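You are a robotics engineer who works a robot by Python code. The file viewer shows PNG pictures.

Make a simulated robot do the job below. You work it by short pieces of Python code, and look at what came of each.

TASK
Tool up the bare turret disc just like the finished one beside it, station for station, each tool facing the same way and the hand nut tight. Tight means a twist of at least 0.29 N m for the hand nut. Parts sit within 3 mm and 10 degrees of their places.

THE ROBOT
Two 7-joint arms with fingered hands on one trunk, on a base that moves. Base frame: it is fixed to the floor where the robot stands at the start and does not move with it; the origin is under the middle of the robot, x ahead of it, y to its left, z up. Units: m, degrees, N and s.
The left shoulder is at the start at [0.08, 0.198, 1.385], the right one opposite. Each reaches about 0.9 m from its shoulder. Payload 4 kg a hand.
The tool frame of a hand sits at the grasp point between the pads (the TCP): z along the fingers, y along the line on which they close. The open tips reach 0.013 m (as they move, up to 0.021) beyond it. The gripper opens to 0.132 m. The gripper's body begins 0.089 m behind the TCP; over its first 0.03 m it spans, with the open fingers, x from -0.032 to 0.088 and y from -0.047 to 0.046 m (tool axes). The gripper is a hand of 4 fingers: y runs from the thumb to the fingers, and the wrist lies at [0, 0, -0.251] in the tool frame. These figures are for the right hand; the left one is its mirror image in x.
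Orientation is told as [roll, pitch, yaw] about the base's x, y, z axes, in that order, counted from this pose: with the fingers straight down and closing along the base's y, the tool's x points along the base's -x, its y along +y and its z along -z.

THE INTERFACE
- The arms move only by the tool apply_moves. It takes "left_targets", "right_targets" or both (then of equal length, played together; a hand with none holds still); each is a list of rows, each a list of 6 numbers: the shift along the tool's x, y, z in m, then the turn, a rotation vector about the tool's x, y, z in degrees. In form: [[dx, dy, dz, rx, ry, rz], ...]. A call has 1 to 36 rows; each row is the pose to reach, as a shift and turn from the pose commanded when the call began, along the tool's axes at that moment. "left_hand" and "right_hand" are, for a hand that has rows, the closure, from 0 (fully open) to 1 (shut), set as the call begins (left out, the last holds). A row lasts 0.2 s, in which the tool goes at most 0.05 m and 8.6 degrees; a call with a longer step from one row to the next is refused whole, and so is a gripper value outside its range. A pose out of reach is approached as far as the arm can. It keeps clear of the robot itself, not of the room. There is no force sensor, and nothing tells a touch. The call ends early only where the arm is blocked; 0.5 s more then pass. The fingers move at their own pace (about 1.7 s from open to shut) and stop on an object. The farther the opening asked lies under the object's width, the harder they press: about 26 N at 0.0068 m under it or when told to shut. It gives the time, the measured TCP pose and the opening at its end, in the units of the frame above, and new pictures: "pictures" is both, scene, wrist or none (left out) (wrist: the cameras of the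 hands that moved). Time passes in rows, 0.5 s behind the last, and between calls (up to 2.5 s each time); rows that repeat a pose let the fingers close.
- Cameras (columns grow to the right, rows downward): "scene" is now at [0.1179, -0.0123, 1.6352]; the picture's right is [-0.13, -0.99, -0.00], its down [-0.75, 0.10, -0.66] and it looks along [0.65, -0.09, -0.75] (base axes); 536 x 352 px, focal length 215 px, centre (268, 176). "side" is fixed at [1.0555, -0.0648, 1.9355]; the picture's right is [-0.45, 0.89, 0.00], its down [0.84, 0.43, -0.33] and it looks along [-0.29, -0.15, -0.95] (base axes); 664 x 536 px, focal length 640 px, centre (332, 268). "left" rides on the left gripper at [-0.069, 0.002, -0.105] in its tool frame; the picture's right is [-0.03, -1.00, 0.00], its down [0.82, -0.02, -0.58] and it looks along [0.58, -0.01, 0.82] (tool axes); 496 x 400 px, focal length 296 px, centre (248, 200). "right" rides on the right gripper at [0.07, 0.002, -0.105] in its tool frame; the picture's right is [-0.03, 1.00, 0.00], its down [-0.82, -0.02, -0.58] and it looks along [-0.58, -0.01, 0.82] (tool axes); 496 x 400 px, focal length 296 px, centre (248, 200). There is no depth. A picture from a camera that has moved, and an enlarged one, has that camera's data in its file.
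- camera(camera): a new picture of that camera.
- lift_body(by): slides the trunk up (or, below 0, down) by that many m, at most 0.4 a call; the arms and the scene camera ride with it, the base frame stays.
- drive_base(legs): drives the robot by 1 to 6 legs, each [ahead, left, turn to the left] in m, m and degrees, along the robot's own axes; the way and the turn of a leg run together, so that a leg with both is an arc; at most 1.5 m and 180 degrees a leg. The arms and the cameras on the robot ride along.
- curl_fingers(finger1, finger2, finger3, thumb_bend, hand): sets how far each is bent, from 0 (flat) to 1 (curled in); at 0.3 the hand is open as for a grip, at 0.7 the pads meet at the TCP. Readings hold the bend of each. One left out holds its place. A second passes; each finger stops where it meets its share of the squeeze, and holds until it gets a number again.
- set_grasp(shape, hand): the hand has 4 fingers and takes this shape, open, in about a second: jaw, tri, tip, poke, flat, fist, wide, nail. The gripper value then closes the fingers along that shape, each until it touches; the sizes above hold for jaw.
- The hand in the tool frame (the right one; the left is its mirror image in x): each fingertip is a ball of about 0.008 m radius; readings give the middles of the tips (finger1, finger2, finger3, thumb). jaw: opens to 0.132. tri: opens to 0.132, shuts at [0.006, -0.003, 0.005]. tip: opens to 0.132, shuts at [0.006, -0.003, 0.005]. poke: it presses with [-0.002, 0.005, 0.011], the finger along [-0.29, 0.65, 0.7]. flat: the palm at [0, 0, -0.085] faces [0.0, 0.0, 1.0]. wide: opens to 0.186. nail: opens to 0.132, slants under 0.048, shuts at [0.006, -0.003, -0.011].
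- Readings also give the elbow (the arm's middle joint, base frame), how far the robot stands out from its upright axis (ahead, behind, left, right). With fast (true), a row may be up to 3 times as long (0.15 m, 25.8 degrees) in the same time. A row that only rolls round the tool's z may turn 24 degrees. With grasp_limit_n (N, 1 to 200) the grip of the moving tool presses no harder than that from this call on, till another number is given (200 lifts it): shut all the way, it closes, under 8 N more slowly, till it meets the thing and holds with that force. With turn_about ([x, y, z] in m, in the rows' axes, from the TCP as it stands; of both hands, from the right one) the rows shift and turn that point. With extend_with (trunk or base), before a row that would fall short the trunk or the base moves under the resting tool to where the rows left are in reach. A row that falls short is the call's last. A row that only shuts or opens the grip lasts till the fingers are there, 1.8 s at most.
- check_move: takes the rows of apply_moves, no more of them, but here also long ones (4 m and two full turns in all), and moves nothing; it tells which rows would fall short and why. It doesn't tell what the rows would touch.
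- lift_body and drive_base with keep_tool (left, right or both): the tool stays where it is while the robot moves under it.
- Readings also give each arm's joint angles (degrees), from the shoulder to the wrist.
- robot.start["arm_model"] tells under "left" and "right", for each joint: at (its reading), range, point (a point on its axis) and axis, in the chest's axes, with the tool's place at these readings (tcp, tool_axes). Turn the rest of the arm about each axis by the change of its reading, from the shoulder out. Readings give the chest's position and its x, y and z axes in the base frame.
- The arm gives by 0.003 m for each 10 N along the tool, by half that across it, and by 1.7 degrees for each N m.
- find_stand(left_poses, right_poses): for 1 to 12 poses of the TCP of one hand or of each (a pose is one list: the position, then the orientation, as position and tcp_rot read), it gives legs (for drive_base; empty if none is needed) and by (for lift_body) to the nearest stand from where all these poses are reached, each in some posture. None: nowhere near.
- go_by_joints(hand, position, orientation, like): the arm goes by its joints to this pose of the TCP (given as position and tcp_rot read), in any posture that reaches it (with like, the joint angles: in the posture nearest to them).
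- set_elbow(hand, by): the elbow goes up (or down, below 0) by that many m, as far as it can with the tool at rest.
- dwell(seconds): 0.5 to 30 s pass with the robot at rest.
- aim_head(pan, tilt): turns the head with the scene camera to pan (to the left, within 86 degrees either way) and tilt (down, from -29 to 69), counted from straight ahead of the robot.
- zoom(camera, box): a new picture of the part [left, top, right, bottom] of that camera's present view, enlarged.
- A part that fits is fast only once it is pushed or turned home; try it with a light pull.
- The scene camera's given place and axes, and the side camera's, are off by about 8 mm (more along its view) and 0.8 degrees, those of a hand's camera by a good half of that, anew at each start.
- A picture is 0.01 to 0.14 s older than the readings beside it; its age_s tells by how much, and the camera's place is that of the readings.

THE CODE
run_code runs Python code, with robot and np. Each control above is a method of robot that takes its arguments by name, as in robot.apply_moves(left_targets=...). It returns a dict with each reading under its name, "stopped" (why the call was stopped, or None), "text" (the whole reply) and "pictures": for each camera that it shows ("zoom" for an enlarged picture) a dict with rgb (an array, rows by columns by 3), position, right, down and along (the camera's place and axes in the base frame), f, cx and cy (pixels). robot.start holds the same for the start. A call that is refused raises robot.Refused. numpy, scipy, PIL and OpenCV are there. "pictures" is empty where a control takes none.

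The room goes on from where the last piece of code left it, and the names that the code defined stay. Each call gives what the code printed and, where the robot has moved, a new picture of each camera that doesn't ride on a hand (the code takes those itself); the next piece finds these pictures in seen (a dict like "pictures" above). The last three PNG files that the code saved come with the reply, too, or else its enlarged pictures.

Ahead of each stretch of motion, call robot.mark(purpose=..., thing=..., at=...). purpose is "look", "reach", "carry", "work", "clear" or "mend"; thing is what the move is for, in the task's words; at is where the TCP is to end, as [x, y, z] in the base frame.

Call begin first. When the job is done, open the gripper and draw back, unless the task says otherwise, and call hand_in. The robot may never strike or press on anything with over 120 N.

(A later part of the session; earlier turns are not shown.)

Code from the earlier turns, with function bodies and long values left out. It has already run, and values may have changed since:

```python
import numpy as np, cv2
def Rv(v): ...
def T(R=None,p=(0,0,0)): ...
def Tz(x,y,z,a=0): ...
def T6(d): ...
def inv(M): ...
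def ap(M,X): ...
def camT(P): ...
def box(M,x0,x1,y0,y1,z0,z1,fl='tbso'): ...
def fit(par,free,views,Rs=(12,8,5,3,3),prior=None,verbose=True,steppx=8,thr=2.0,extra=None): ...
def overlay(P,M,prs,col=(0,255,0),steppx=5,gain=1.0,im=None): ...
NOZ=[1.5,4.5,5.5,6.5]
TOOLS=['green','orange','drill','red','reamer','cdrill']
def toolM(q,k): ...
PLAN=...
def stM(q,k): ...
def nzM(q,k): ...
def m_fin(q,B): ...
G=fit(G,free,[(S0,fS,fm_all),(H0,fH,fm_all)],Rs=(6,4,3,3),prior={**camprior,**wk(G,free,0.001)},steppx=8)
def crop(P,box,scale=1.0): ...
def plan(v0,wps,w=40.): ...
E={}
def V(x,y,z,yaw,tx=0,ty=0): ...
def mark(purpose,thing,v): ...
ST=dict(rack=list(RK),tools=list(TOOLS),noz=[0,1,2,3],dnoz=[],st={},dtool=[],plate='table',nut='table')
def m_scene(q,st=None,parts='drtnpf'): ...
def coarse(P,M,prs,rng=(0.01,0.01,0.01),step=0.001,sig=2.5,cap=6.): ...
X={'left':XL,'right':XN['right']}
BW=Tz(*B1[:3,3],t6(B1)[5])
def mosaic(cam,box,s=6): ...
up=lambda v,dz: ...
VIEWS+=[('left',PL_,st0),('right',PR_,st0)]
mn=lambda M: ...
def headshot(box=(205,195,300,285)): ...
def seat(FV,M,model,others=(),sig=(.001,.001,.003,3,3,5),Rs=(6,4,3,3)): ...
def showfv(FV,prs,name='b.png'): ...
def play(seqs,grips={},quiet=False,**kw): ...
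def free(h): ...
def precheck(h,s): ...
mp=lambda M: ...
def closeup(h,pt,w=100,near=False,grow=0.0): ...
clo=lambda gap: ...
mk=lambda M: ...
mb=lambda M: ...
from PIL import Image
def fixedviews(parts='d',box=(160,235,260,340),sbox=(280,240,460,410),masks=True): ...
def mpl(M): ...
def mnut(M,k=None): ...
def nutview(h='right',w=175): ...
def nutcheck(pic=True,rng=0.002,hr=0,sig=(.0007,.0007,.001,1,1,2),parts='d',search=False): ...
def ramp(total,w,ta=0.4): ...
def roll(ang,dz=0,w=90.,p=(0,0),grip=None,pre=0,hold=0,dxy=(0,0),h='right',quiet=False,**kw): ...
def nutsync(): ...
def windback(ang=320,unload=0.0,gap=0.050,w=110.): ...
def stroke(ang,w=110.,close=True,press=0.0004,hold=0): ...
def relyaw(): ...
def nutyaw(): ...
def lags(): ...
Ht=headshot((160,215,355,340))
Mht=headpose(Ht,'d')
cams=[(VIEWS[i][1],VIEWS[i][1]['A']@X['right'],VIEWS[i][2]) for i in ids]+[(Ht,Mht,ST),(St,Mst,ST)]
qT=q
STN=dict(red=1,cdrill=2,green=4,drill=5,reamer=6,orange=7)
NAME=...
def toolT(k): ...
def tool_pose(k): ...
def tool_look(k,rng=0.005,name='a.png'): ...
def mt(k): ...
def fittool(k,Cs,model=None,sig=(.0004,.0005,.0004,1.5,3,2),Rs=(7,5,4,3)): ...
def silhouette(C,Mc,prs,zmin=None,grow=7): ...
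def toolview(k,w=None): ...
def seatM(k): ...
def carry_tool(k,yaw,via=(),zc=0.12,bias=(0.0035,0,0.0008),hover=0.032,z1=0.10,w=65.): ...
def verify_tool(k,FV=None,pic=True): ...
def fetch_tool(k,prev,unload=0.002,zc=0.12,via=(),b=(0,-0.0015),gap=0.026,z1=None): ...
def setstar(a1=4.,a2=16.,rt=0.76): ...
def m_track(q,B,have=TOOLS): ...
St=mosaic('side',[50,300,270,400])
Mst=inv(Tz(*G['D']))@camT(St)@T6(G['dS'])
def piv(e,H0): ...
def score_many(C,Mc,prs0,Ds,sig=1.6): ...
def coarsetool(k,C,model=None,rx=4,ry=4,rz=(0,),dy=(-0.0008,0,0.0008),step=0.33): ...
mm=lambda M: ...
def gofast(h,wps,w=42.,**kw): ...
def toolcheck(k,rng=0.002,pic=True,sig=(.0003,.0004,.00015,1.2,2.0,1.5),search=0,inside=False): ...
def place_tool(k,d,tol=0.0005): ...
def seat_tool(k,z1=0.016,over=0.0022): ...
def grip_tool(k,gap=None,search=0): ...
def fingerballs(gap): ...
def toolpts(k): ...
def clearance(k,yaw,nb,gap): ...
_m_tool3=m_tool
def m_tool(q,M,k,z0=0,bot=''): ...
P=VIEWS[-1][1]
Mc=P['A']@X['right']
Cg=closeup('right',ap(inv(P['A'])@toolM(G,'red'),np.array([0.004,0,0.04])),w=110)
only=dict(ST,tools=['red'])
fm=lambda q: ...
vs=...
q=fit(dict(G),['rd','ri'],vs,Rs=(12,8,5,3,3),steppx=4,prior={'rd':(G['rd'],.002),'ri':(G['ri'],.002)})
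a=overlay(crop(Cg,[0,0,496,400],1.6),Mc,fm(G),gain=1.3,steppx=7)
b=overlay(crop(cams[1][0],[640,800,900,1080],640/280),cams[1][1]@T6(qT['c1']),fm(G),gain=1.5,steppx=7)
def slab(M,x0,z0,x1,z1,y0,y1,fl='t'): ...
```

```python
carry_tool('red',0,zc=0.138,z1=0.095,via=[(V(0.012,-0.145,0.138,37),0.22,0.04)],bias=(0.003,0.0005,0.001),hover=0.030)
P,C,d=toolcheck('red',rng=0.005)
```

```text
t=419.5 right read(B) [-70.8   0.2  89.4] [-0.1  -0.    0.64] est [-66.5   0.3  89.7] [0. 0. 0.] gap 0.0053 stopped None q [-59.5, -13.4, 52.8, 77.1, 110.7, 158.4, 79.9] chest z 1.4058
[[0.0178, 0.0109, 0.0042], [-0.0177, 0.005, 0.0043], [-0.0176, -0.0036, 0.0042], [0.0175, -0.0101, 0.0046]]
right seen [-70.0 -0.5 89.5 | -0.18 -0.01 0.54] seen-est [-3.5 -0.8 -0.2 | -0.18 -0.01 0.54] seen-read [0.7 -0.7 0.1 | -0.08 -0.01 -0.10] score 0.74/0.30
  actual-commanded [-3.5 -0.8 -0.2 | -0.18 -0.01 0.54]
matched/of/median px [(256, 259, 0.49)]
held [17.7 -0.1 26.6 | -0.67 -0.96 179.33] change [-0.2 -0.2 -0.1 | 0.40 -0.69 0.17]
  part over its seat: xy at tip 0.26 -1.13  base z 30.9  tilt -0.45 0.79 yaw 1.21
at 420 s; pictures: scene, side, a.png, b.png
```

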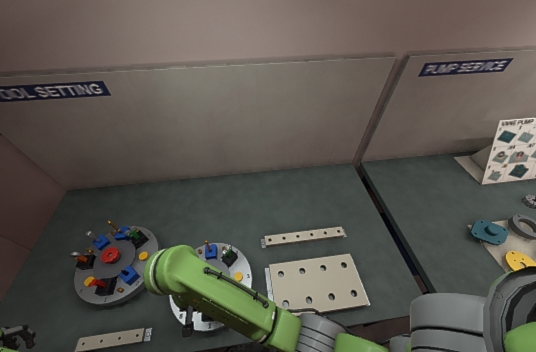

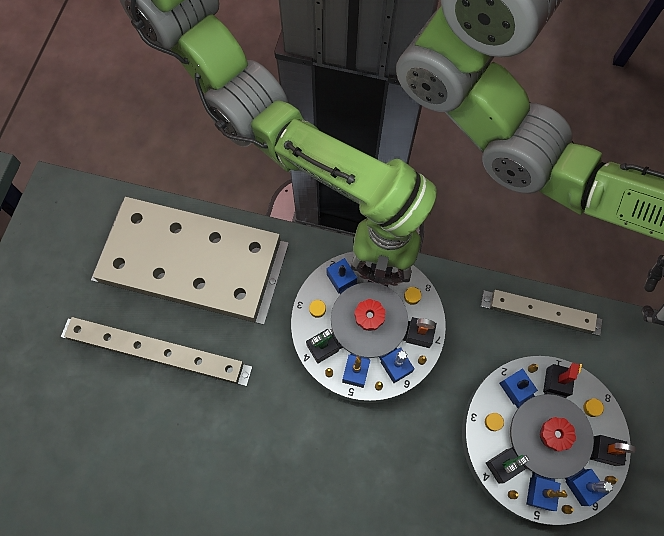

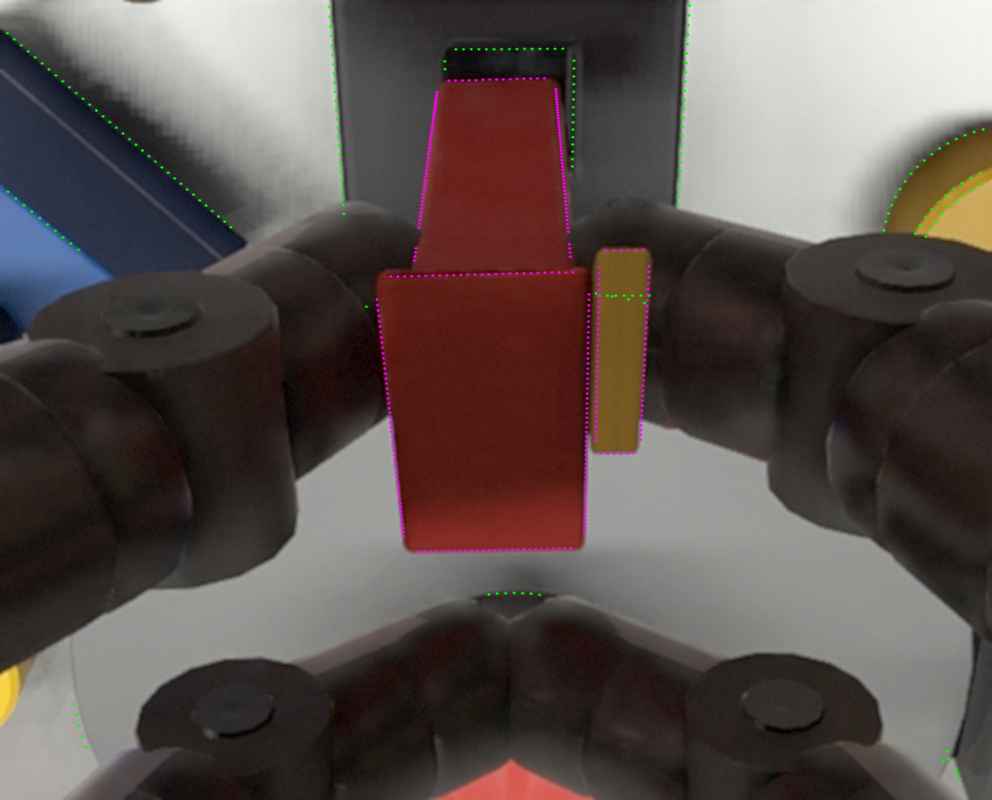

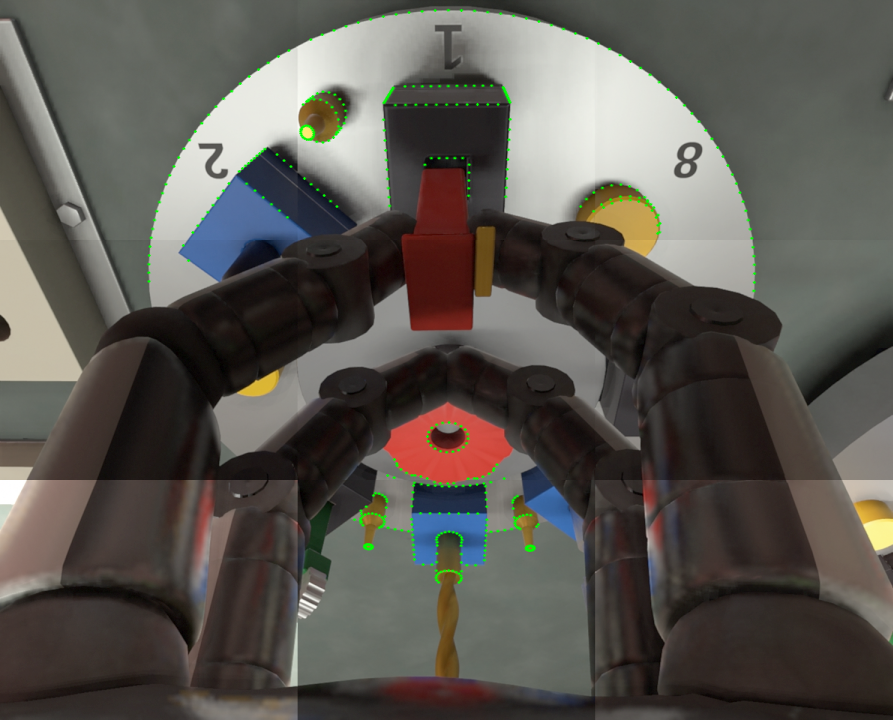

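```python
print(place_tool('red',d,tol=0.0008))
```

```text
right seen [-69.6 0.7 84.2 | -0.17 -0.07 0.53] seen-est [0.7 0.0 -0.2 | 0.01 -0.06 -0.01] seen-read [-0.2 -0.1 0.4 | -0.07 0.03 -0.11] score 0.74/0.50
  actual-commanded [-2.8 -0.8 -0.4 | -0.17 -0.07 0.53]
matched/of/median px [(264, 265, 0.5)]
held [17.7 -0.1 26.5 | -0.78 -1.00 179.38] change [0.0 -0.0 -0.1 | 0.02 -0.07 0.06]
  part over its seat: xy at tip 0.72 0.03  base z 25.7  tilt -0.58 0.80 yaw 1.14
right seen [-71.2 0.4 73.7 | -0.20 -0.06 0.56] seen-est [-0.9 -0.2 -0.8 | -0.03 0.01 0.03] seen-read [-0.5 -0.9 0.6 | -0.11 0.04 -0.08] score 0.74/0.46
  actual-commanded [-3.7 -1.1 -1.2 | -0.20 -0.06 0.56]
matched/of/median px [(244, 244, 1.03)]
held [17.6 0.1 26.4 | -1.51 -0.67 179.48] change [0.0 0.1 -0.1 | -0.21 -0.46 0.10]
  part over its seat: xy at tip -0.54 -0.01  base z 15.3  tilt -1.03 0.62 yaw 1.07
right seen [-70.1 0.1 57.8 | -0.21 0.00 0.10] seen-est [0.3 -0.1 1.6 | -0.01 0.06 -0.46] seen-read [0.7 0.5 -1.1 | 0.09 0.00 -0.04] score 0.73/0.35
  actual-commanded [-3.3 -1.2 0.5 | -0.21 0.00 0.10]
matched/of/median px [(215, 215, 0.69)]
held [17.6 0.0 26.2 | -0.03 -1.09 179.31] change [-0.3 0.0 -0.1 | 0.27 0.95 -0.17]
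  part over its seat: xy at tip 0.12 -0.32  base z -0.4  tilt -0.02 0.91 yaw 0.79
[[0.0178, 0.0109, 0.0042], [-0.0177, 0.005, 0.0043], [-0.0176, -0.0036, 0.0042], [0.0175, -0.0101, 0.0046]]
True
at 424 s; pictures: scene, side, a.png, b.png
```

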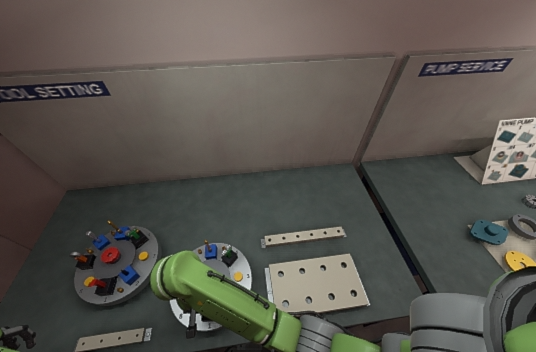

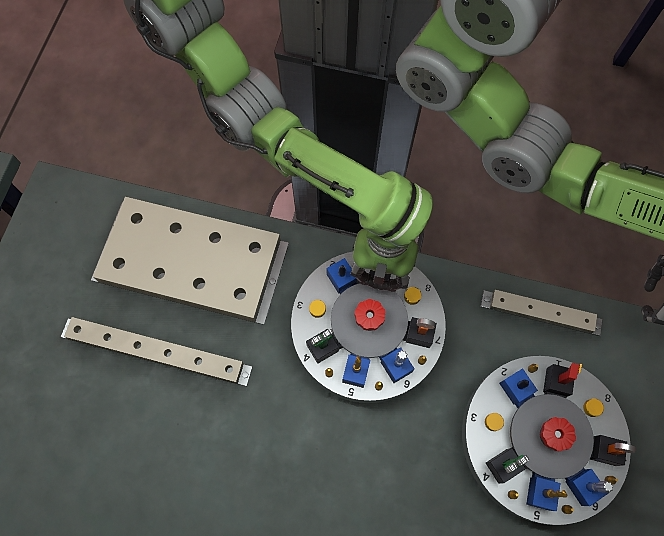

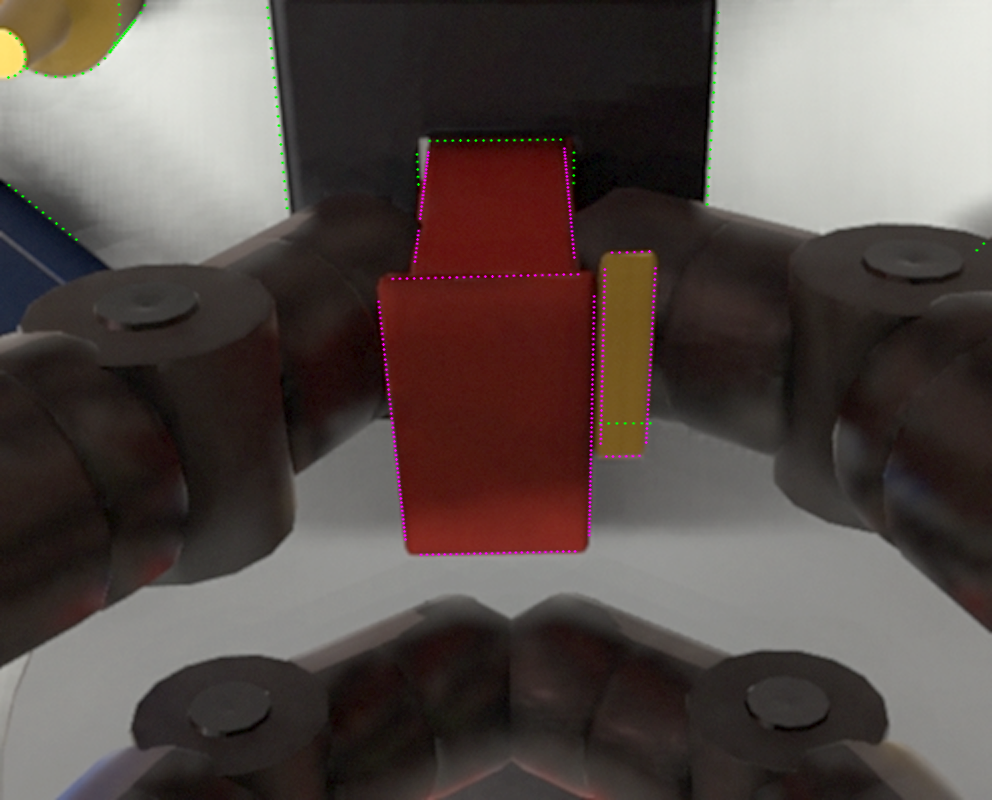

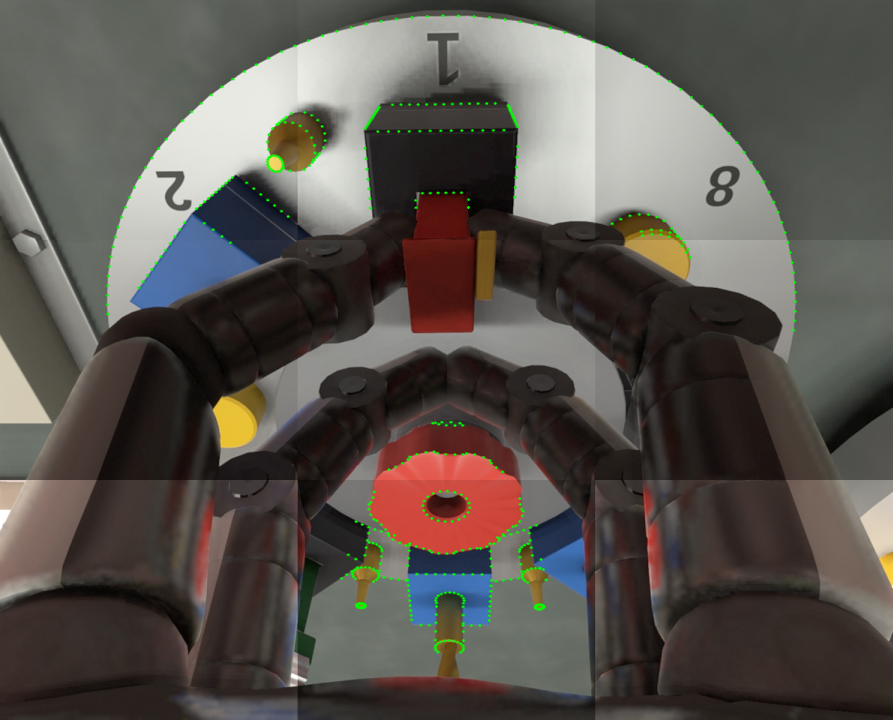

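```python
ST['dtool'].append(1);free('right');free('left')
v=up(E['right'],0.0018);rest=V(0.02,-0.30,0.17,20);mark('clear',NAME['red'],rest)
s=np.vstack([v[None]]*3+[plan(v,[(up(v,0.012),0.05),(up(v,0.075),0.12)])])
play({'right':s},{'right':clo(0.029)},quiet=True)
s=plan(E['right'],[(V(v[0]+0.005,v[1]-0.03,0.165,3),0.15,0.03),(rest,0.22)]);assert precheck('right',s)
r=play({'right':s,'left':np.vstack([E['left'][None]]*len(s))},{'right':0.0,'left':0.0})
FV=fixedviews();showfv(FV,m_scene(G,parts='d'))
for k in TOOLS: print(k);verify_tool(k,FV,pic=False)
print('nut');seat(FV,Tz(0,0,0.037,-3.6),mnut,(),sig=(.001,.001,.004,.5,.5,5))
print('plate');seat(FV,Tz(0,0,G['Fpz']),mpl,m_scene(G,dict(ST,plate='x'),'d'),sig=(.001,.001,.002,2,2,.01))
for st in range(1,9):
    print('station',st,PLAN[st]);seat(FV,stM(G,st),{'k':mk,'b':mb,'p':mp}[PLAN[st][0]],m_scene(G,dict(ST,st={a:b for a,b in ST['st'].items() if a!=st}),'d')+(m_tool(G,seatM(PLAN[st][1]),PLAN[st][1],0.002) if PLAN[st][0]!='p' else []),sig=(.001,.001,.002,2,2,3))
for n in NOZ:
    print('nozzle',n);seat(FV,nzM(G,n),mn,m_scene(G,dict(ST,dnoz=[x for x in ST['dnoz'] if x!=n]),'d'),sig=(.001,.001,.003,2,2,.01))
```

```text
t=428.8 right read(B) [  17.  -300.7  167.2] [ 0.2  -0.25 20.14] est [  20. -300.  170.] [ 0.  0. 20.] gap 0.1315 stopped None q [-6.2, -56.2, 96.3, 77.7, 108.0, 161.8, 4.1] chest z 1.4075
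t=428.8 left read(B) [-130.1  438.6   79.2] [ 0.2  -0.2  90.04] est [-130.  440.   80.] [ 0.  0. 90.] gap 0.13 stopped None q [70.0, -16.3, 63.8, 62.9, 124.4, 142.3, -125.8] chest z 1.4075
matched/of/median px [(1449, 1465, 0.47)]
matched/of/median px [(2320, 2397, 0.42)]
green
matched/of/median px [(180, 183, 0.43), (397, 415, 0.41)]
  off its seat by [-0.3 -0.6 0.1 | -0.43 0.11 0.46]
orange
matched/of/median px [(123, 126, 0.44), (225, 232, 0.32)]
  off its seat by [0.5 -0.3 -0.5 | -0.32 0.18 0.97]
drill
matched/of/median px [(34, 34, 0.29), (78, 82, 0.76)]
  off its seat by [-0.4 0.0 0.2 | 0.61 -0.78 0.00]
red
matched/of/median px [(98, 98, 0.36), (227, 227, 0.37)]
  off its seat by [0.1 -0.2 -0.1 | -0.70 0.08 1.17]
reamer
matched/of/median px [(151, 160, 0.89), (195, 216, 0.47)]
  off its seat by [0.1 0.1 -0.5 | 0.07 0.11 0.91]
cdrill
matched/of/median px [(48, 52, 0.45), (85, 86, 0.28)]
  off its seat by [0.4 -0.2 -0.2 | 0.45 -0.16 -0.00]
nut
matched/of/median px [(160, 160, 0.31), (324, 324, 0.27)]
  off its seat by [-0.1 -0.0 -0.2 | -0.02 -0.10 -0.06]
plate
matched/of/median px [(225, 226, 0.26), (230, 231, 0.49)]
  off its seat by [-0.4 0.8 0.2 | 0.40 0.06 -0.00]
station 1 ('k', 'red')
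matched/of/median px [(199, 201, 0.67), (313, 315, 0.13)]
  off its seat by [0.7 -0.2 1.3 | -0.14 -1.16 0.25]
station 2 ('b', 'cdrill')
matched/of/median px [(192, 192, 0.36), (431, 432, 0.2)]
  off its seat by [0.2 0.1 0.0 | -0.09 -0.30 0.09]
station 3 ('p', None)
matched/of/median px [(127, 129, 0.3), (277, 277, 0.11)]
  off its seat by [-0.1 -0.5 0.2 | -0.05 -0.05 -0.00]
station 4 ('k', 'green')
matched/of/median px [(178, 179, 0.44), (417, 421, 0.21)]
  off its seat by [-0.3 0.0 0.3 | 0.31 -0.20 0.19]
station 5 ('b', 'drill')
matched/of/median px [(182, 183, 0.22), (347, 349, 0.1)]
  off its seat by [-0.4 -0.2 -0.0 | -0.05 0.37 0.05]
station 6 ('b', 'reamer')
matched/of/median px [(166, 166, 0.24), (414, 415, 0.29)]
  off its seat by [0.0 0.2 -0.2 | 0.18 0.35 -0.08]
station 7 ('k', 'orange')
matched/of/median px [(165, 175, 0.53), (406, 411, 0.29)]
  off its seat by [0.5 0.1 0.4 | 0.64 -0.18 0.30]
station 8 ('p', None)
matched/of/median px [(125, 125, 0.29), (273, 273, 0.1)]
  off its seat by [-0.0 -0.0 0.2 | 0.13 0.04 -0.00]
nozzle 1.5
matched/of/median px [(67, 67, 0.29), (114, 114, 0.11)]
  off its seat by [0.0 0.0 -0.1 | 0.08 0.35 0.00]
nozzle 4.5
matched/of/median px [(58, 58, 0.37), (124, 124, 0.07)]
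  off its seat by [-0.2 -0.2 -0.0 | 1.24 -1.04 0.00]
nozzle 5.5
matched/of/median px [(62, 62, 0.31), (123, 123, 0.05)]
  off its seat by [0.0 -0.1 0.0 | 0.69 0.01 -0.00]
nozzle 6.5
matched/of/median px [(61, 62, 0.3), (124, 124, 0.07)]
  off its seat by [-0.1 -0.0 -0.1 | 0.40 -0.40 -0.00]
at 429 s; pictures: scene, side, b.png
```

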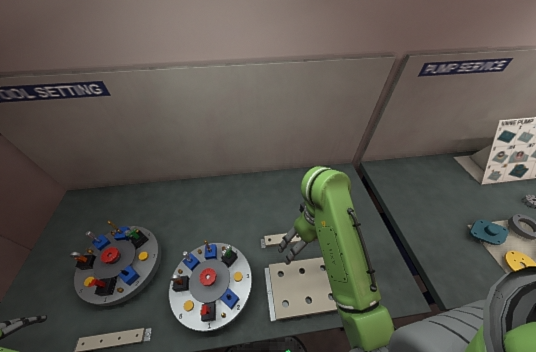

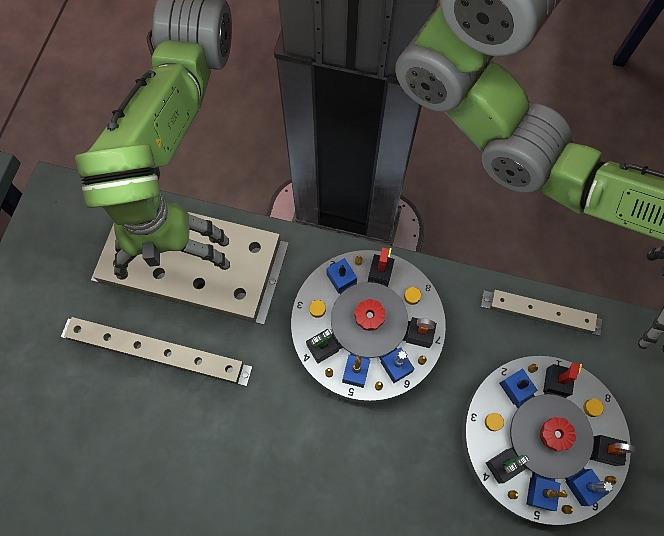

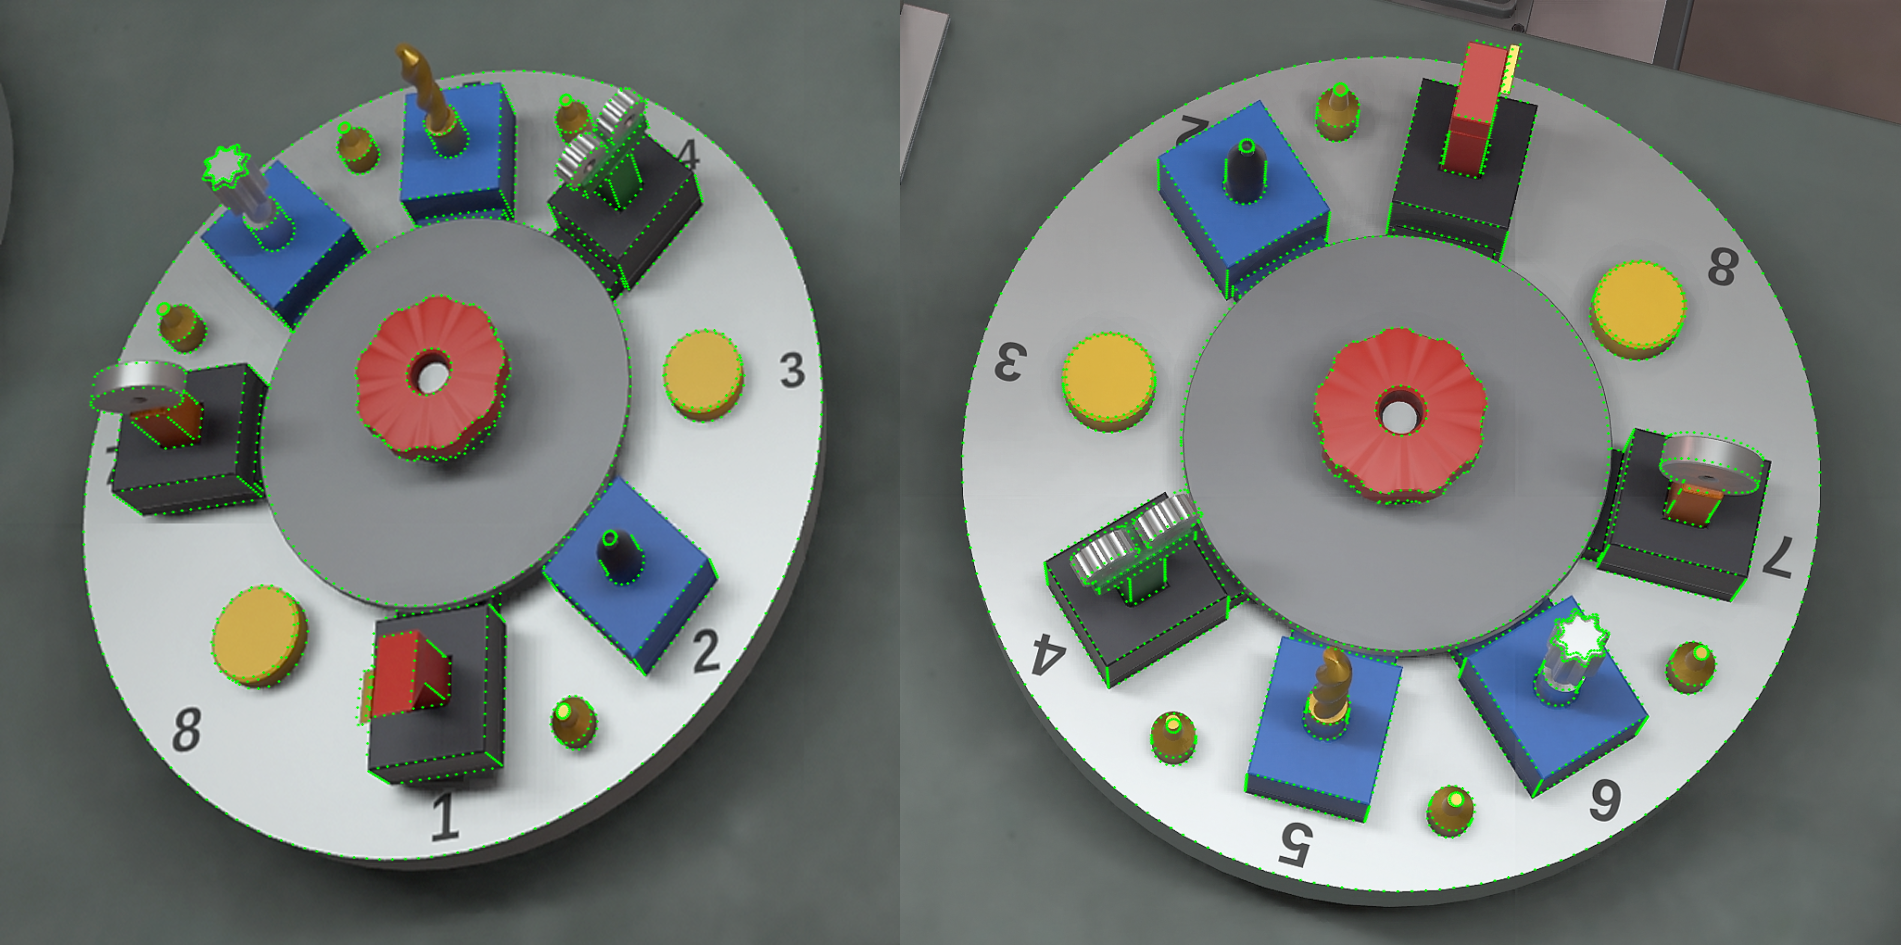

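```python
Sa=mosaic('side',[280,230,460,410]);Sb=mosaic('side',[460,350,640,530]);Sb['mask']=Sb['seam']
Image.fromarray(np.hstack([Sa['rgb'],Sb['rgb']])).resize((1800,900),Image.LANCZOS).save('a.png')
Hf2=headshot((65,215,165,310));prsF=[p for p in m_fin(G,np.eye(4)) if p[0]!='knob']
M0=inv(BW)@camT(Hf2)@T6(G['dH']);d,s,sm=coarse(Hf2,M0,prsF,(0.009,0.009,0.006),0.001,sig=1.5);M0=T(None,-d)@M0
q=fit(dict(e=np.zeros(6)),['e'],[(Hf2,lambda q:M0@T6(q['e']),lambda q:prsF)],Rs=(5,3,3),prior={'e':(np.zeros(6),[.004]*3+[.2]*3)},verbose=0.5)
FV2=[(Hf2,M0@T6(q['e'])),(Sb,inv(Tz(*G['D']))@camT(Sb)@T6(G['dS']))]
for k in TOOLS:
    print('finished disc',k);seat(FV2,Tz(*G['F'])@stM(G,STN[k])@Tz(0,0,G['hh']+G['tdz'],180),lambda M:m_tool(G,M,k,0.003),(),sig=(.001,.001,.003,2,2,4))
Ha=headshot((60,210,262,340));Image.fromarray(np.clip((Ha['rgb']/255.)**0.75*255,0,255).astype(np.uint8)).resize((1616,1040),Image.BICUBIC).save('b.png')
```

```text
matched/of/median px [(1121, 1145, 0.34)]
finished disc green
matched/of/median px [(150, 157, 0.38), (433, 456, 0.37)]
  off its seat by [-0.1 0.0 -0.1 | -0.10 0.01 -0.14]
finished disc orange
matched/of/median px [(106, 106, 0.3), (261, 267, 0.46)]
  off its seat by [0.1 -0.0 -0.3 | -0.01 0.08 0.06]
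finished disc drill
matched/of/median px [(31, 31, 0.37), (73, 75, 0.29)]
  off its seat by [0.1 0.2 -0.7 | -0.35 -0.23 0.00]
finished disc red
matched/of/median px [(94, 95, 0.28), (236, 236, 0.26)]
  off its seat by [0.1 -0.0 0.1 | 0.02 -0.19 2.00]
finished disc reamer
matched/of/median px [(147, 152, 0.69), (188, 201, 0.4)]
  off its seat by [0.0 -0.1 0.8 | 0.28 -0.22 -0.39]
finished disc cdrill
matched/of/median px [(41, 41, 0.23), (85, 86, 0.22)]
  off its seat by [0.1 -0.0 0.1 | 0.03 -0.24 -0.00]
at 429 s; pictures: a.png, b.png
```

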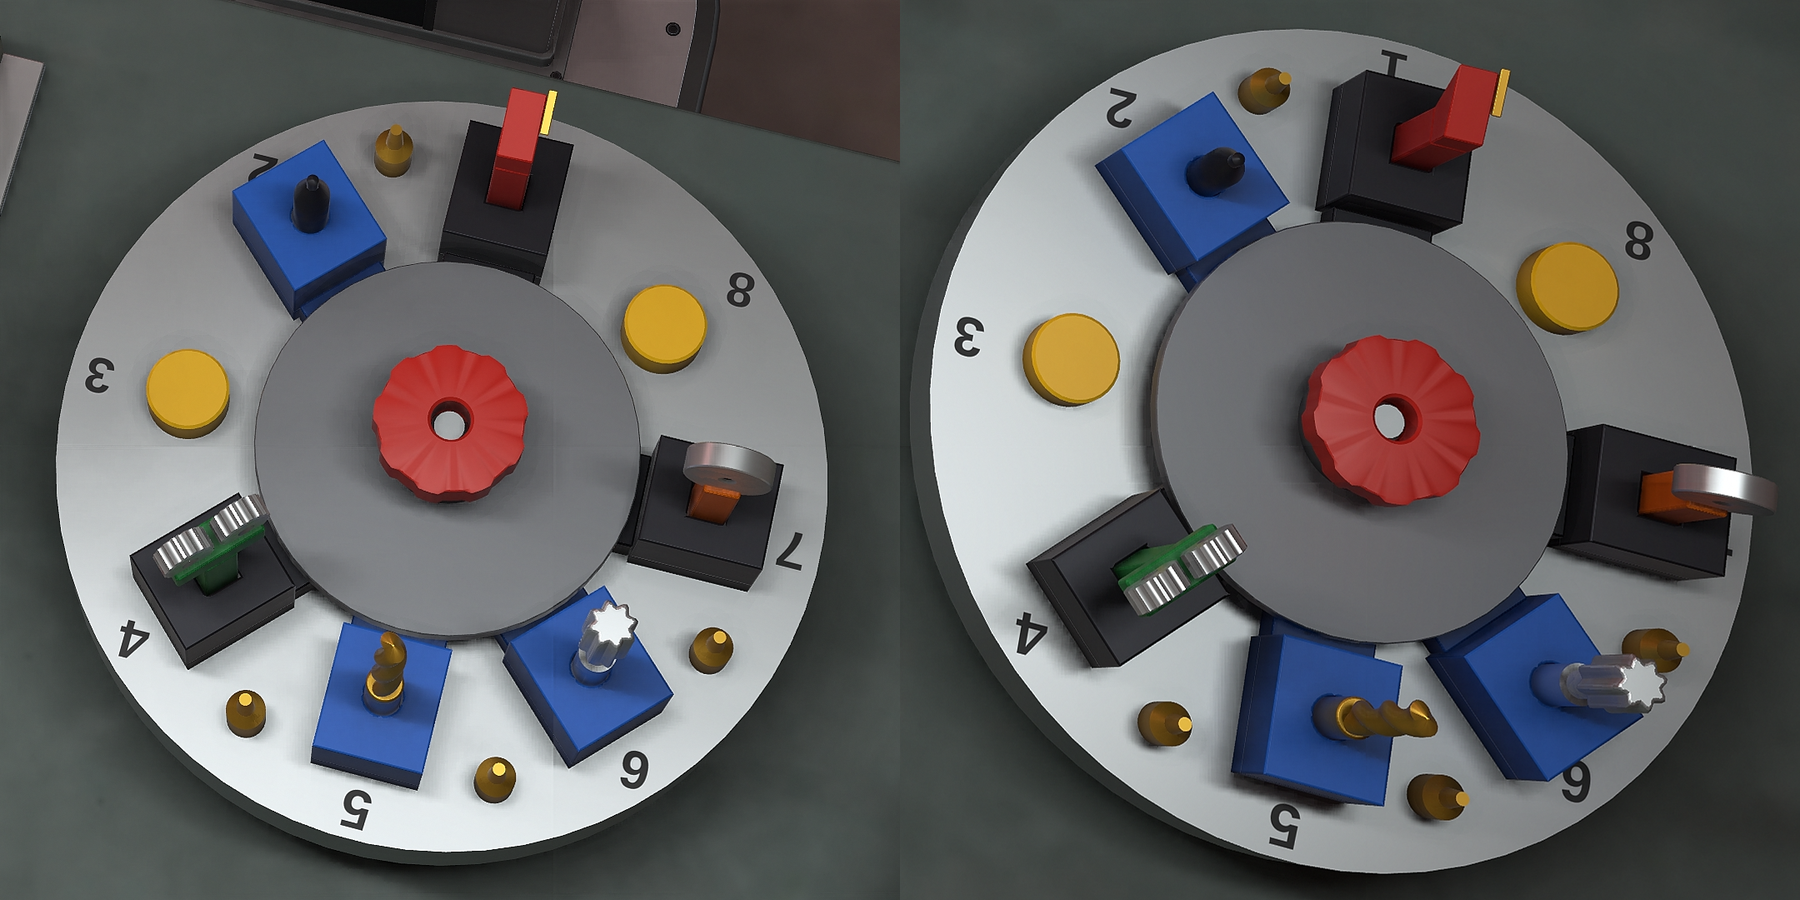

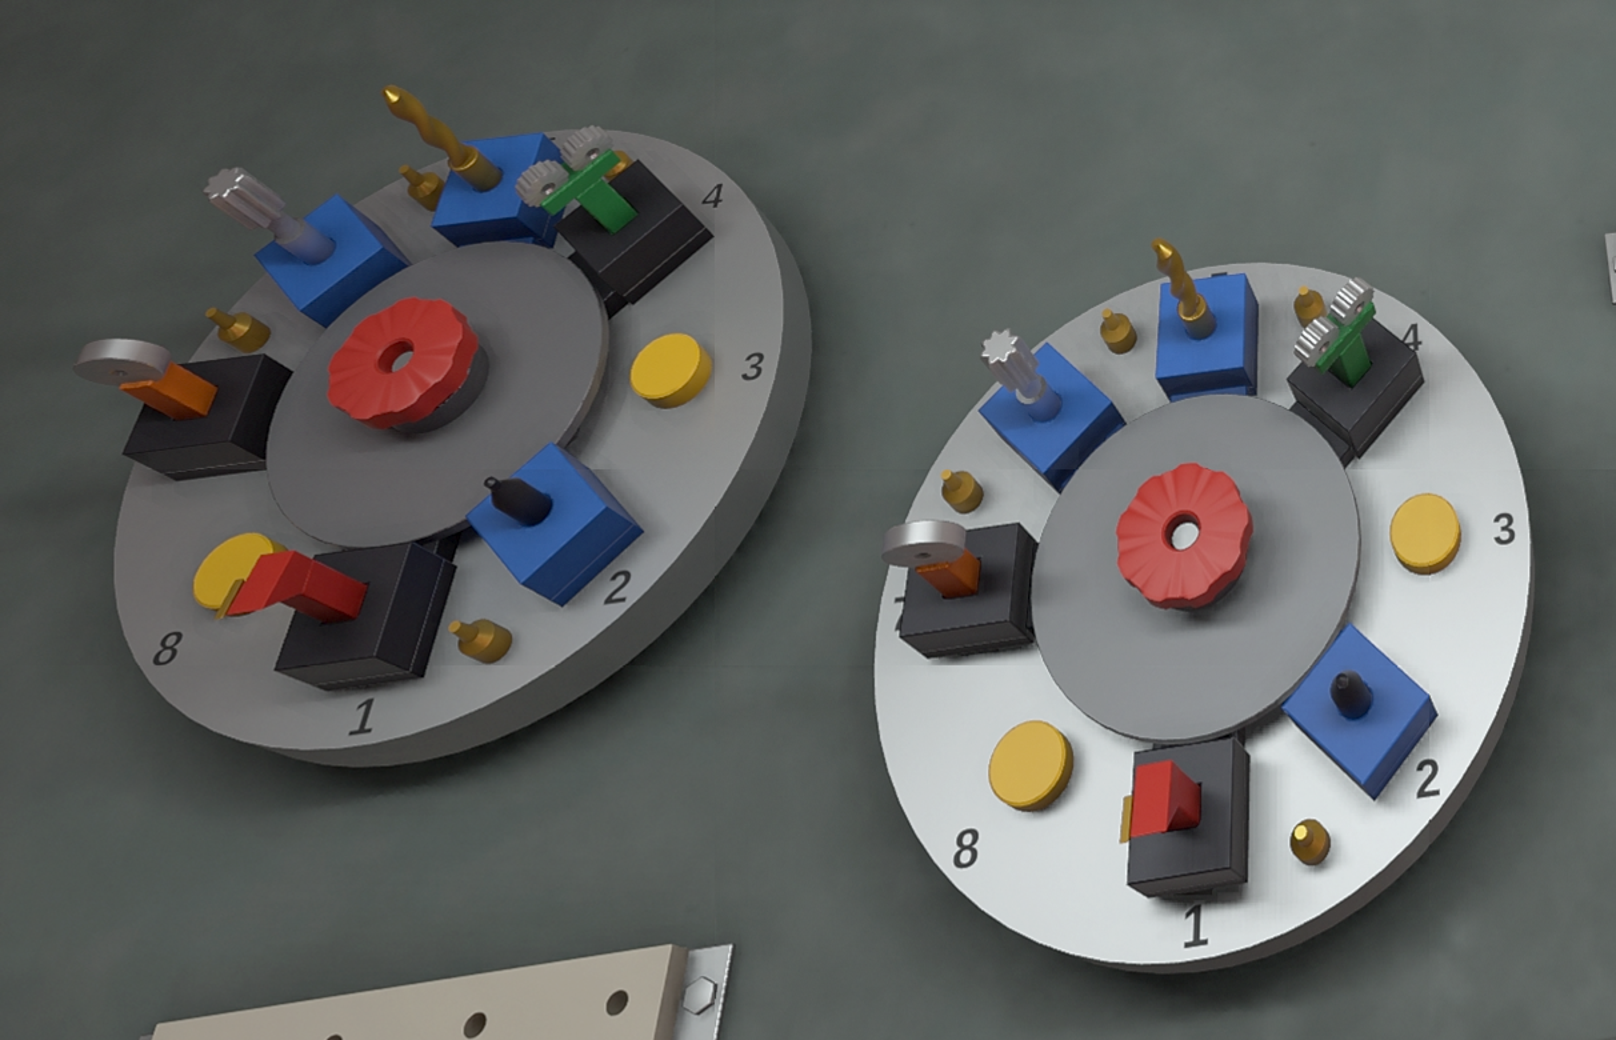

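Request:
hand_in()

```text
Handed in.
```

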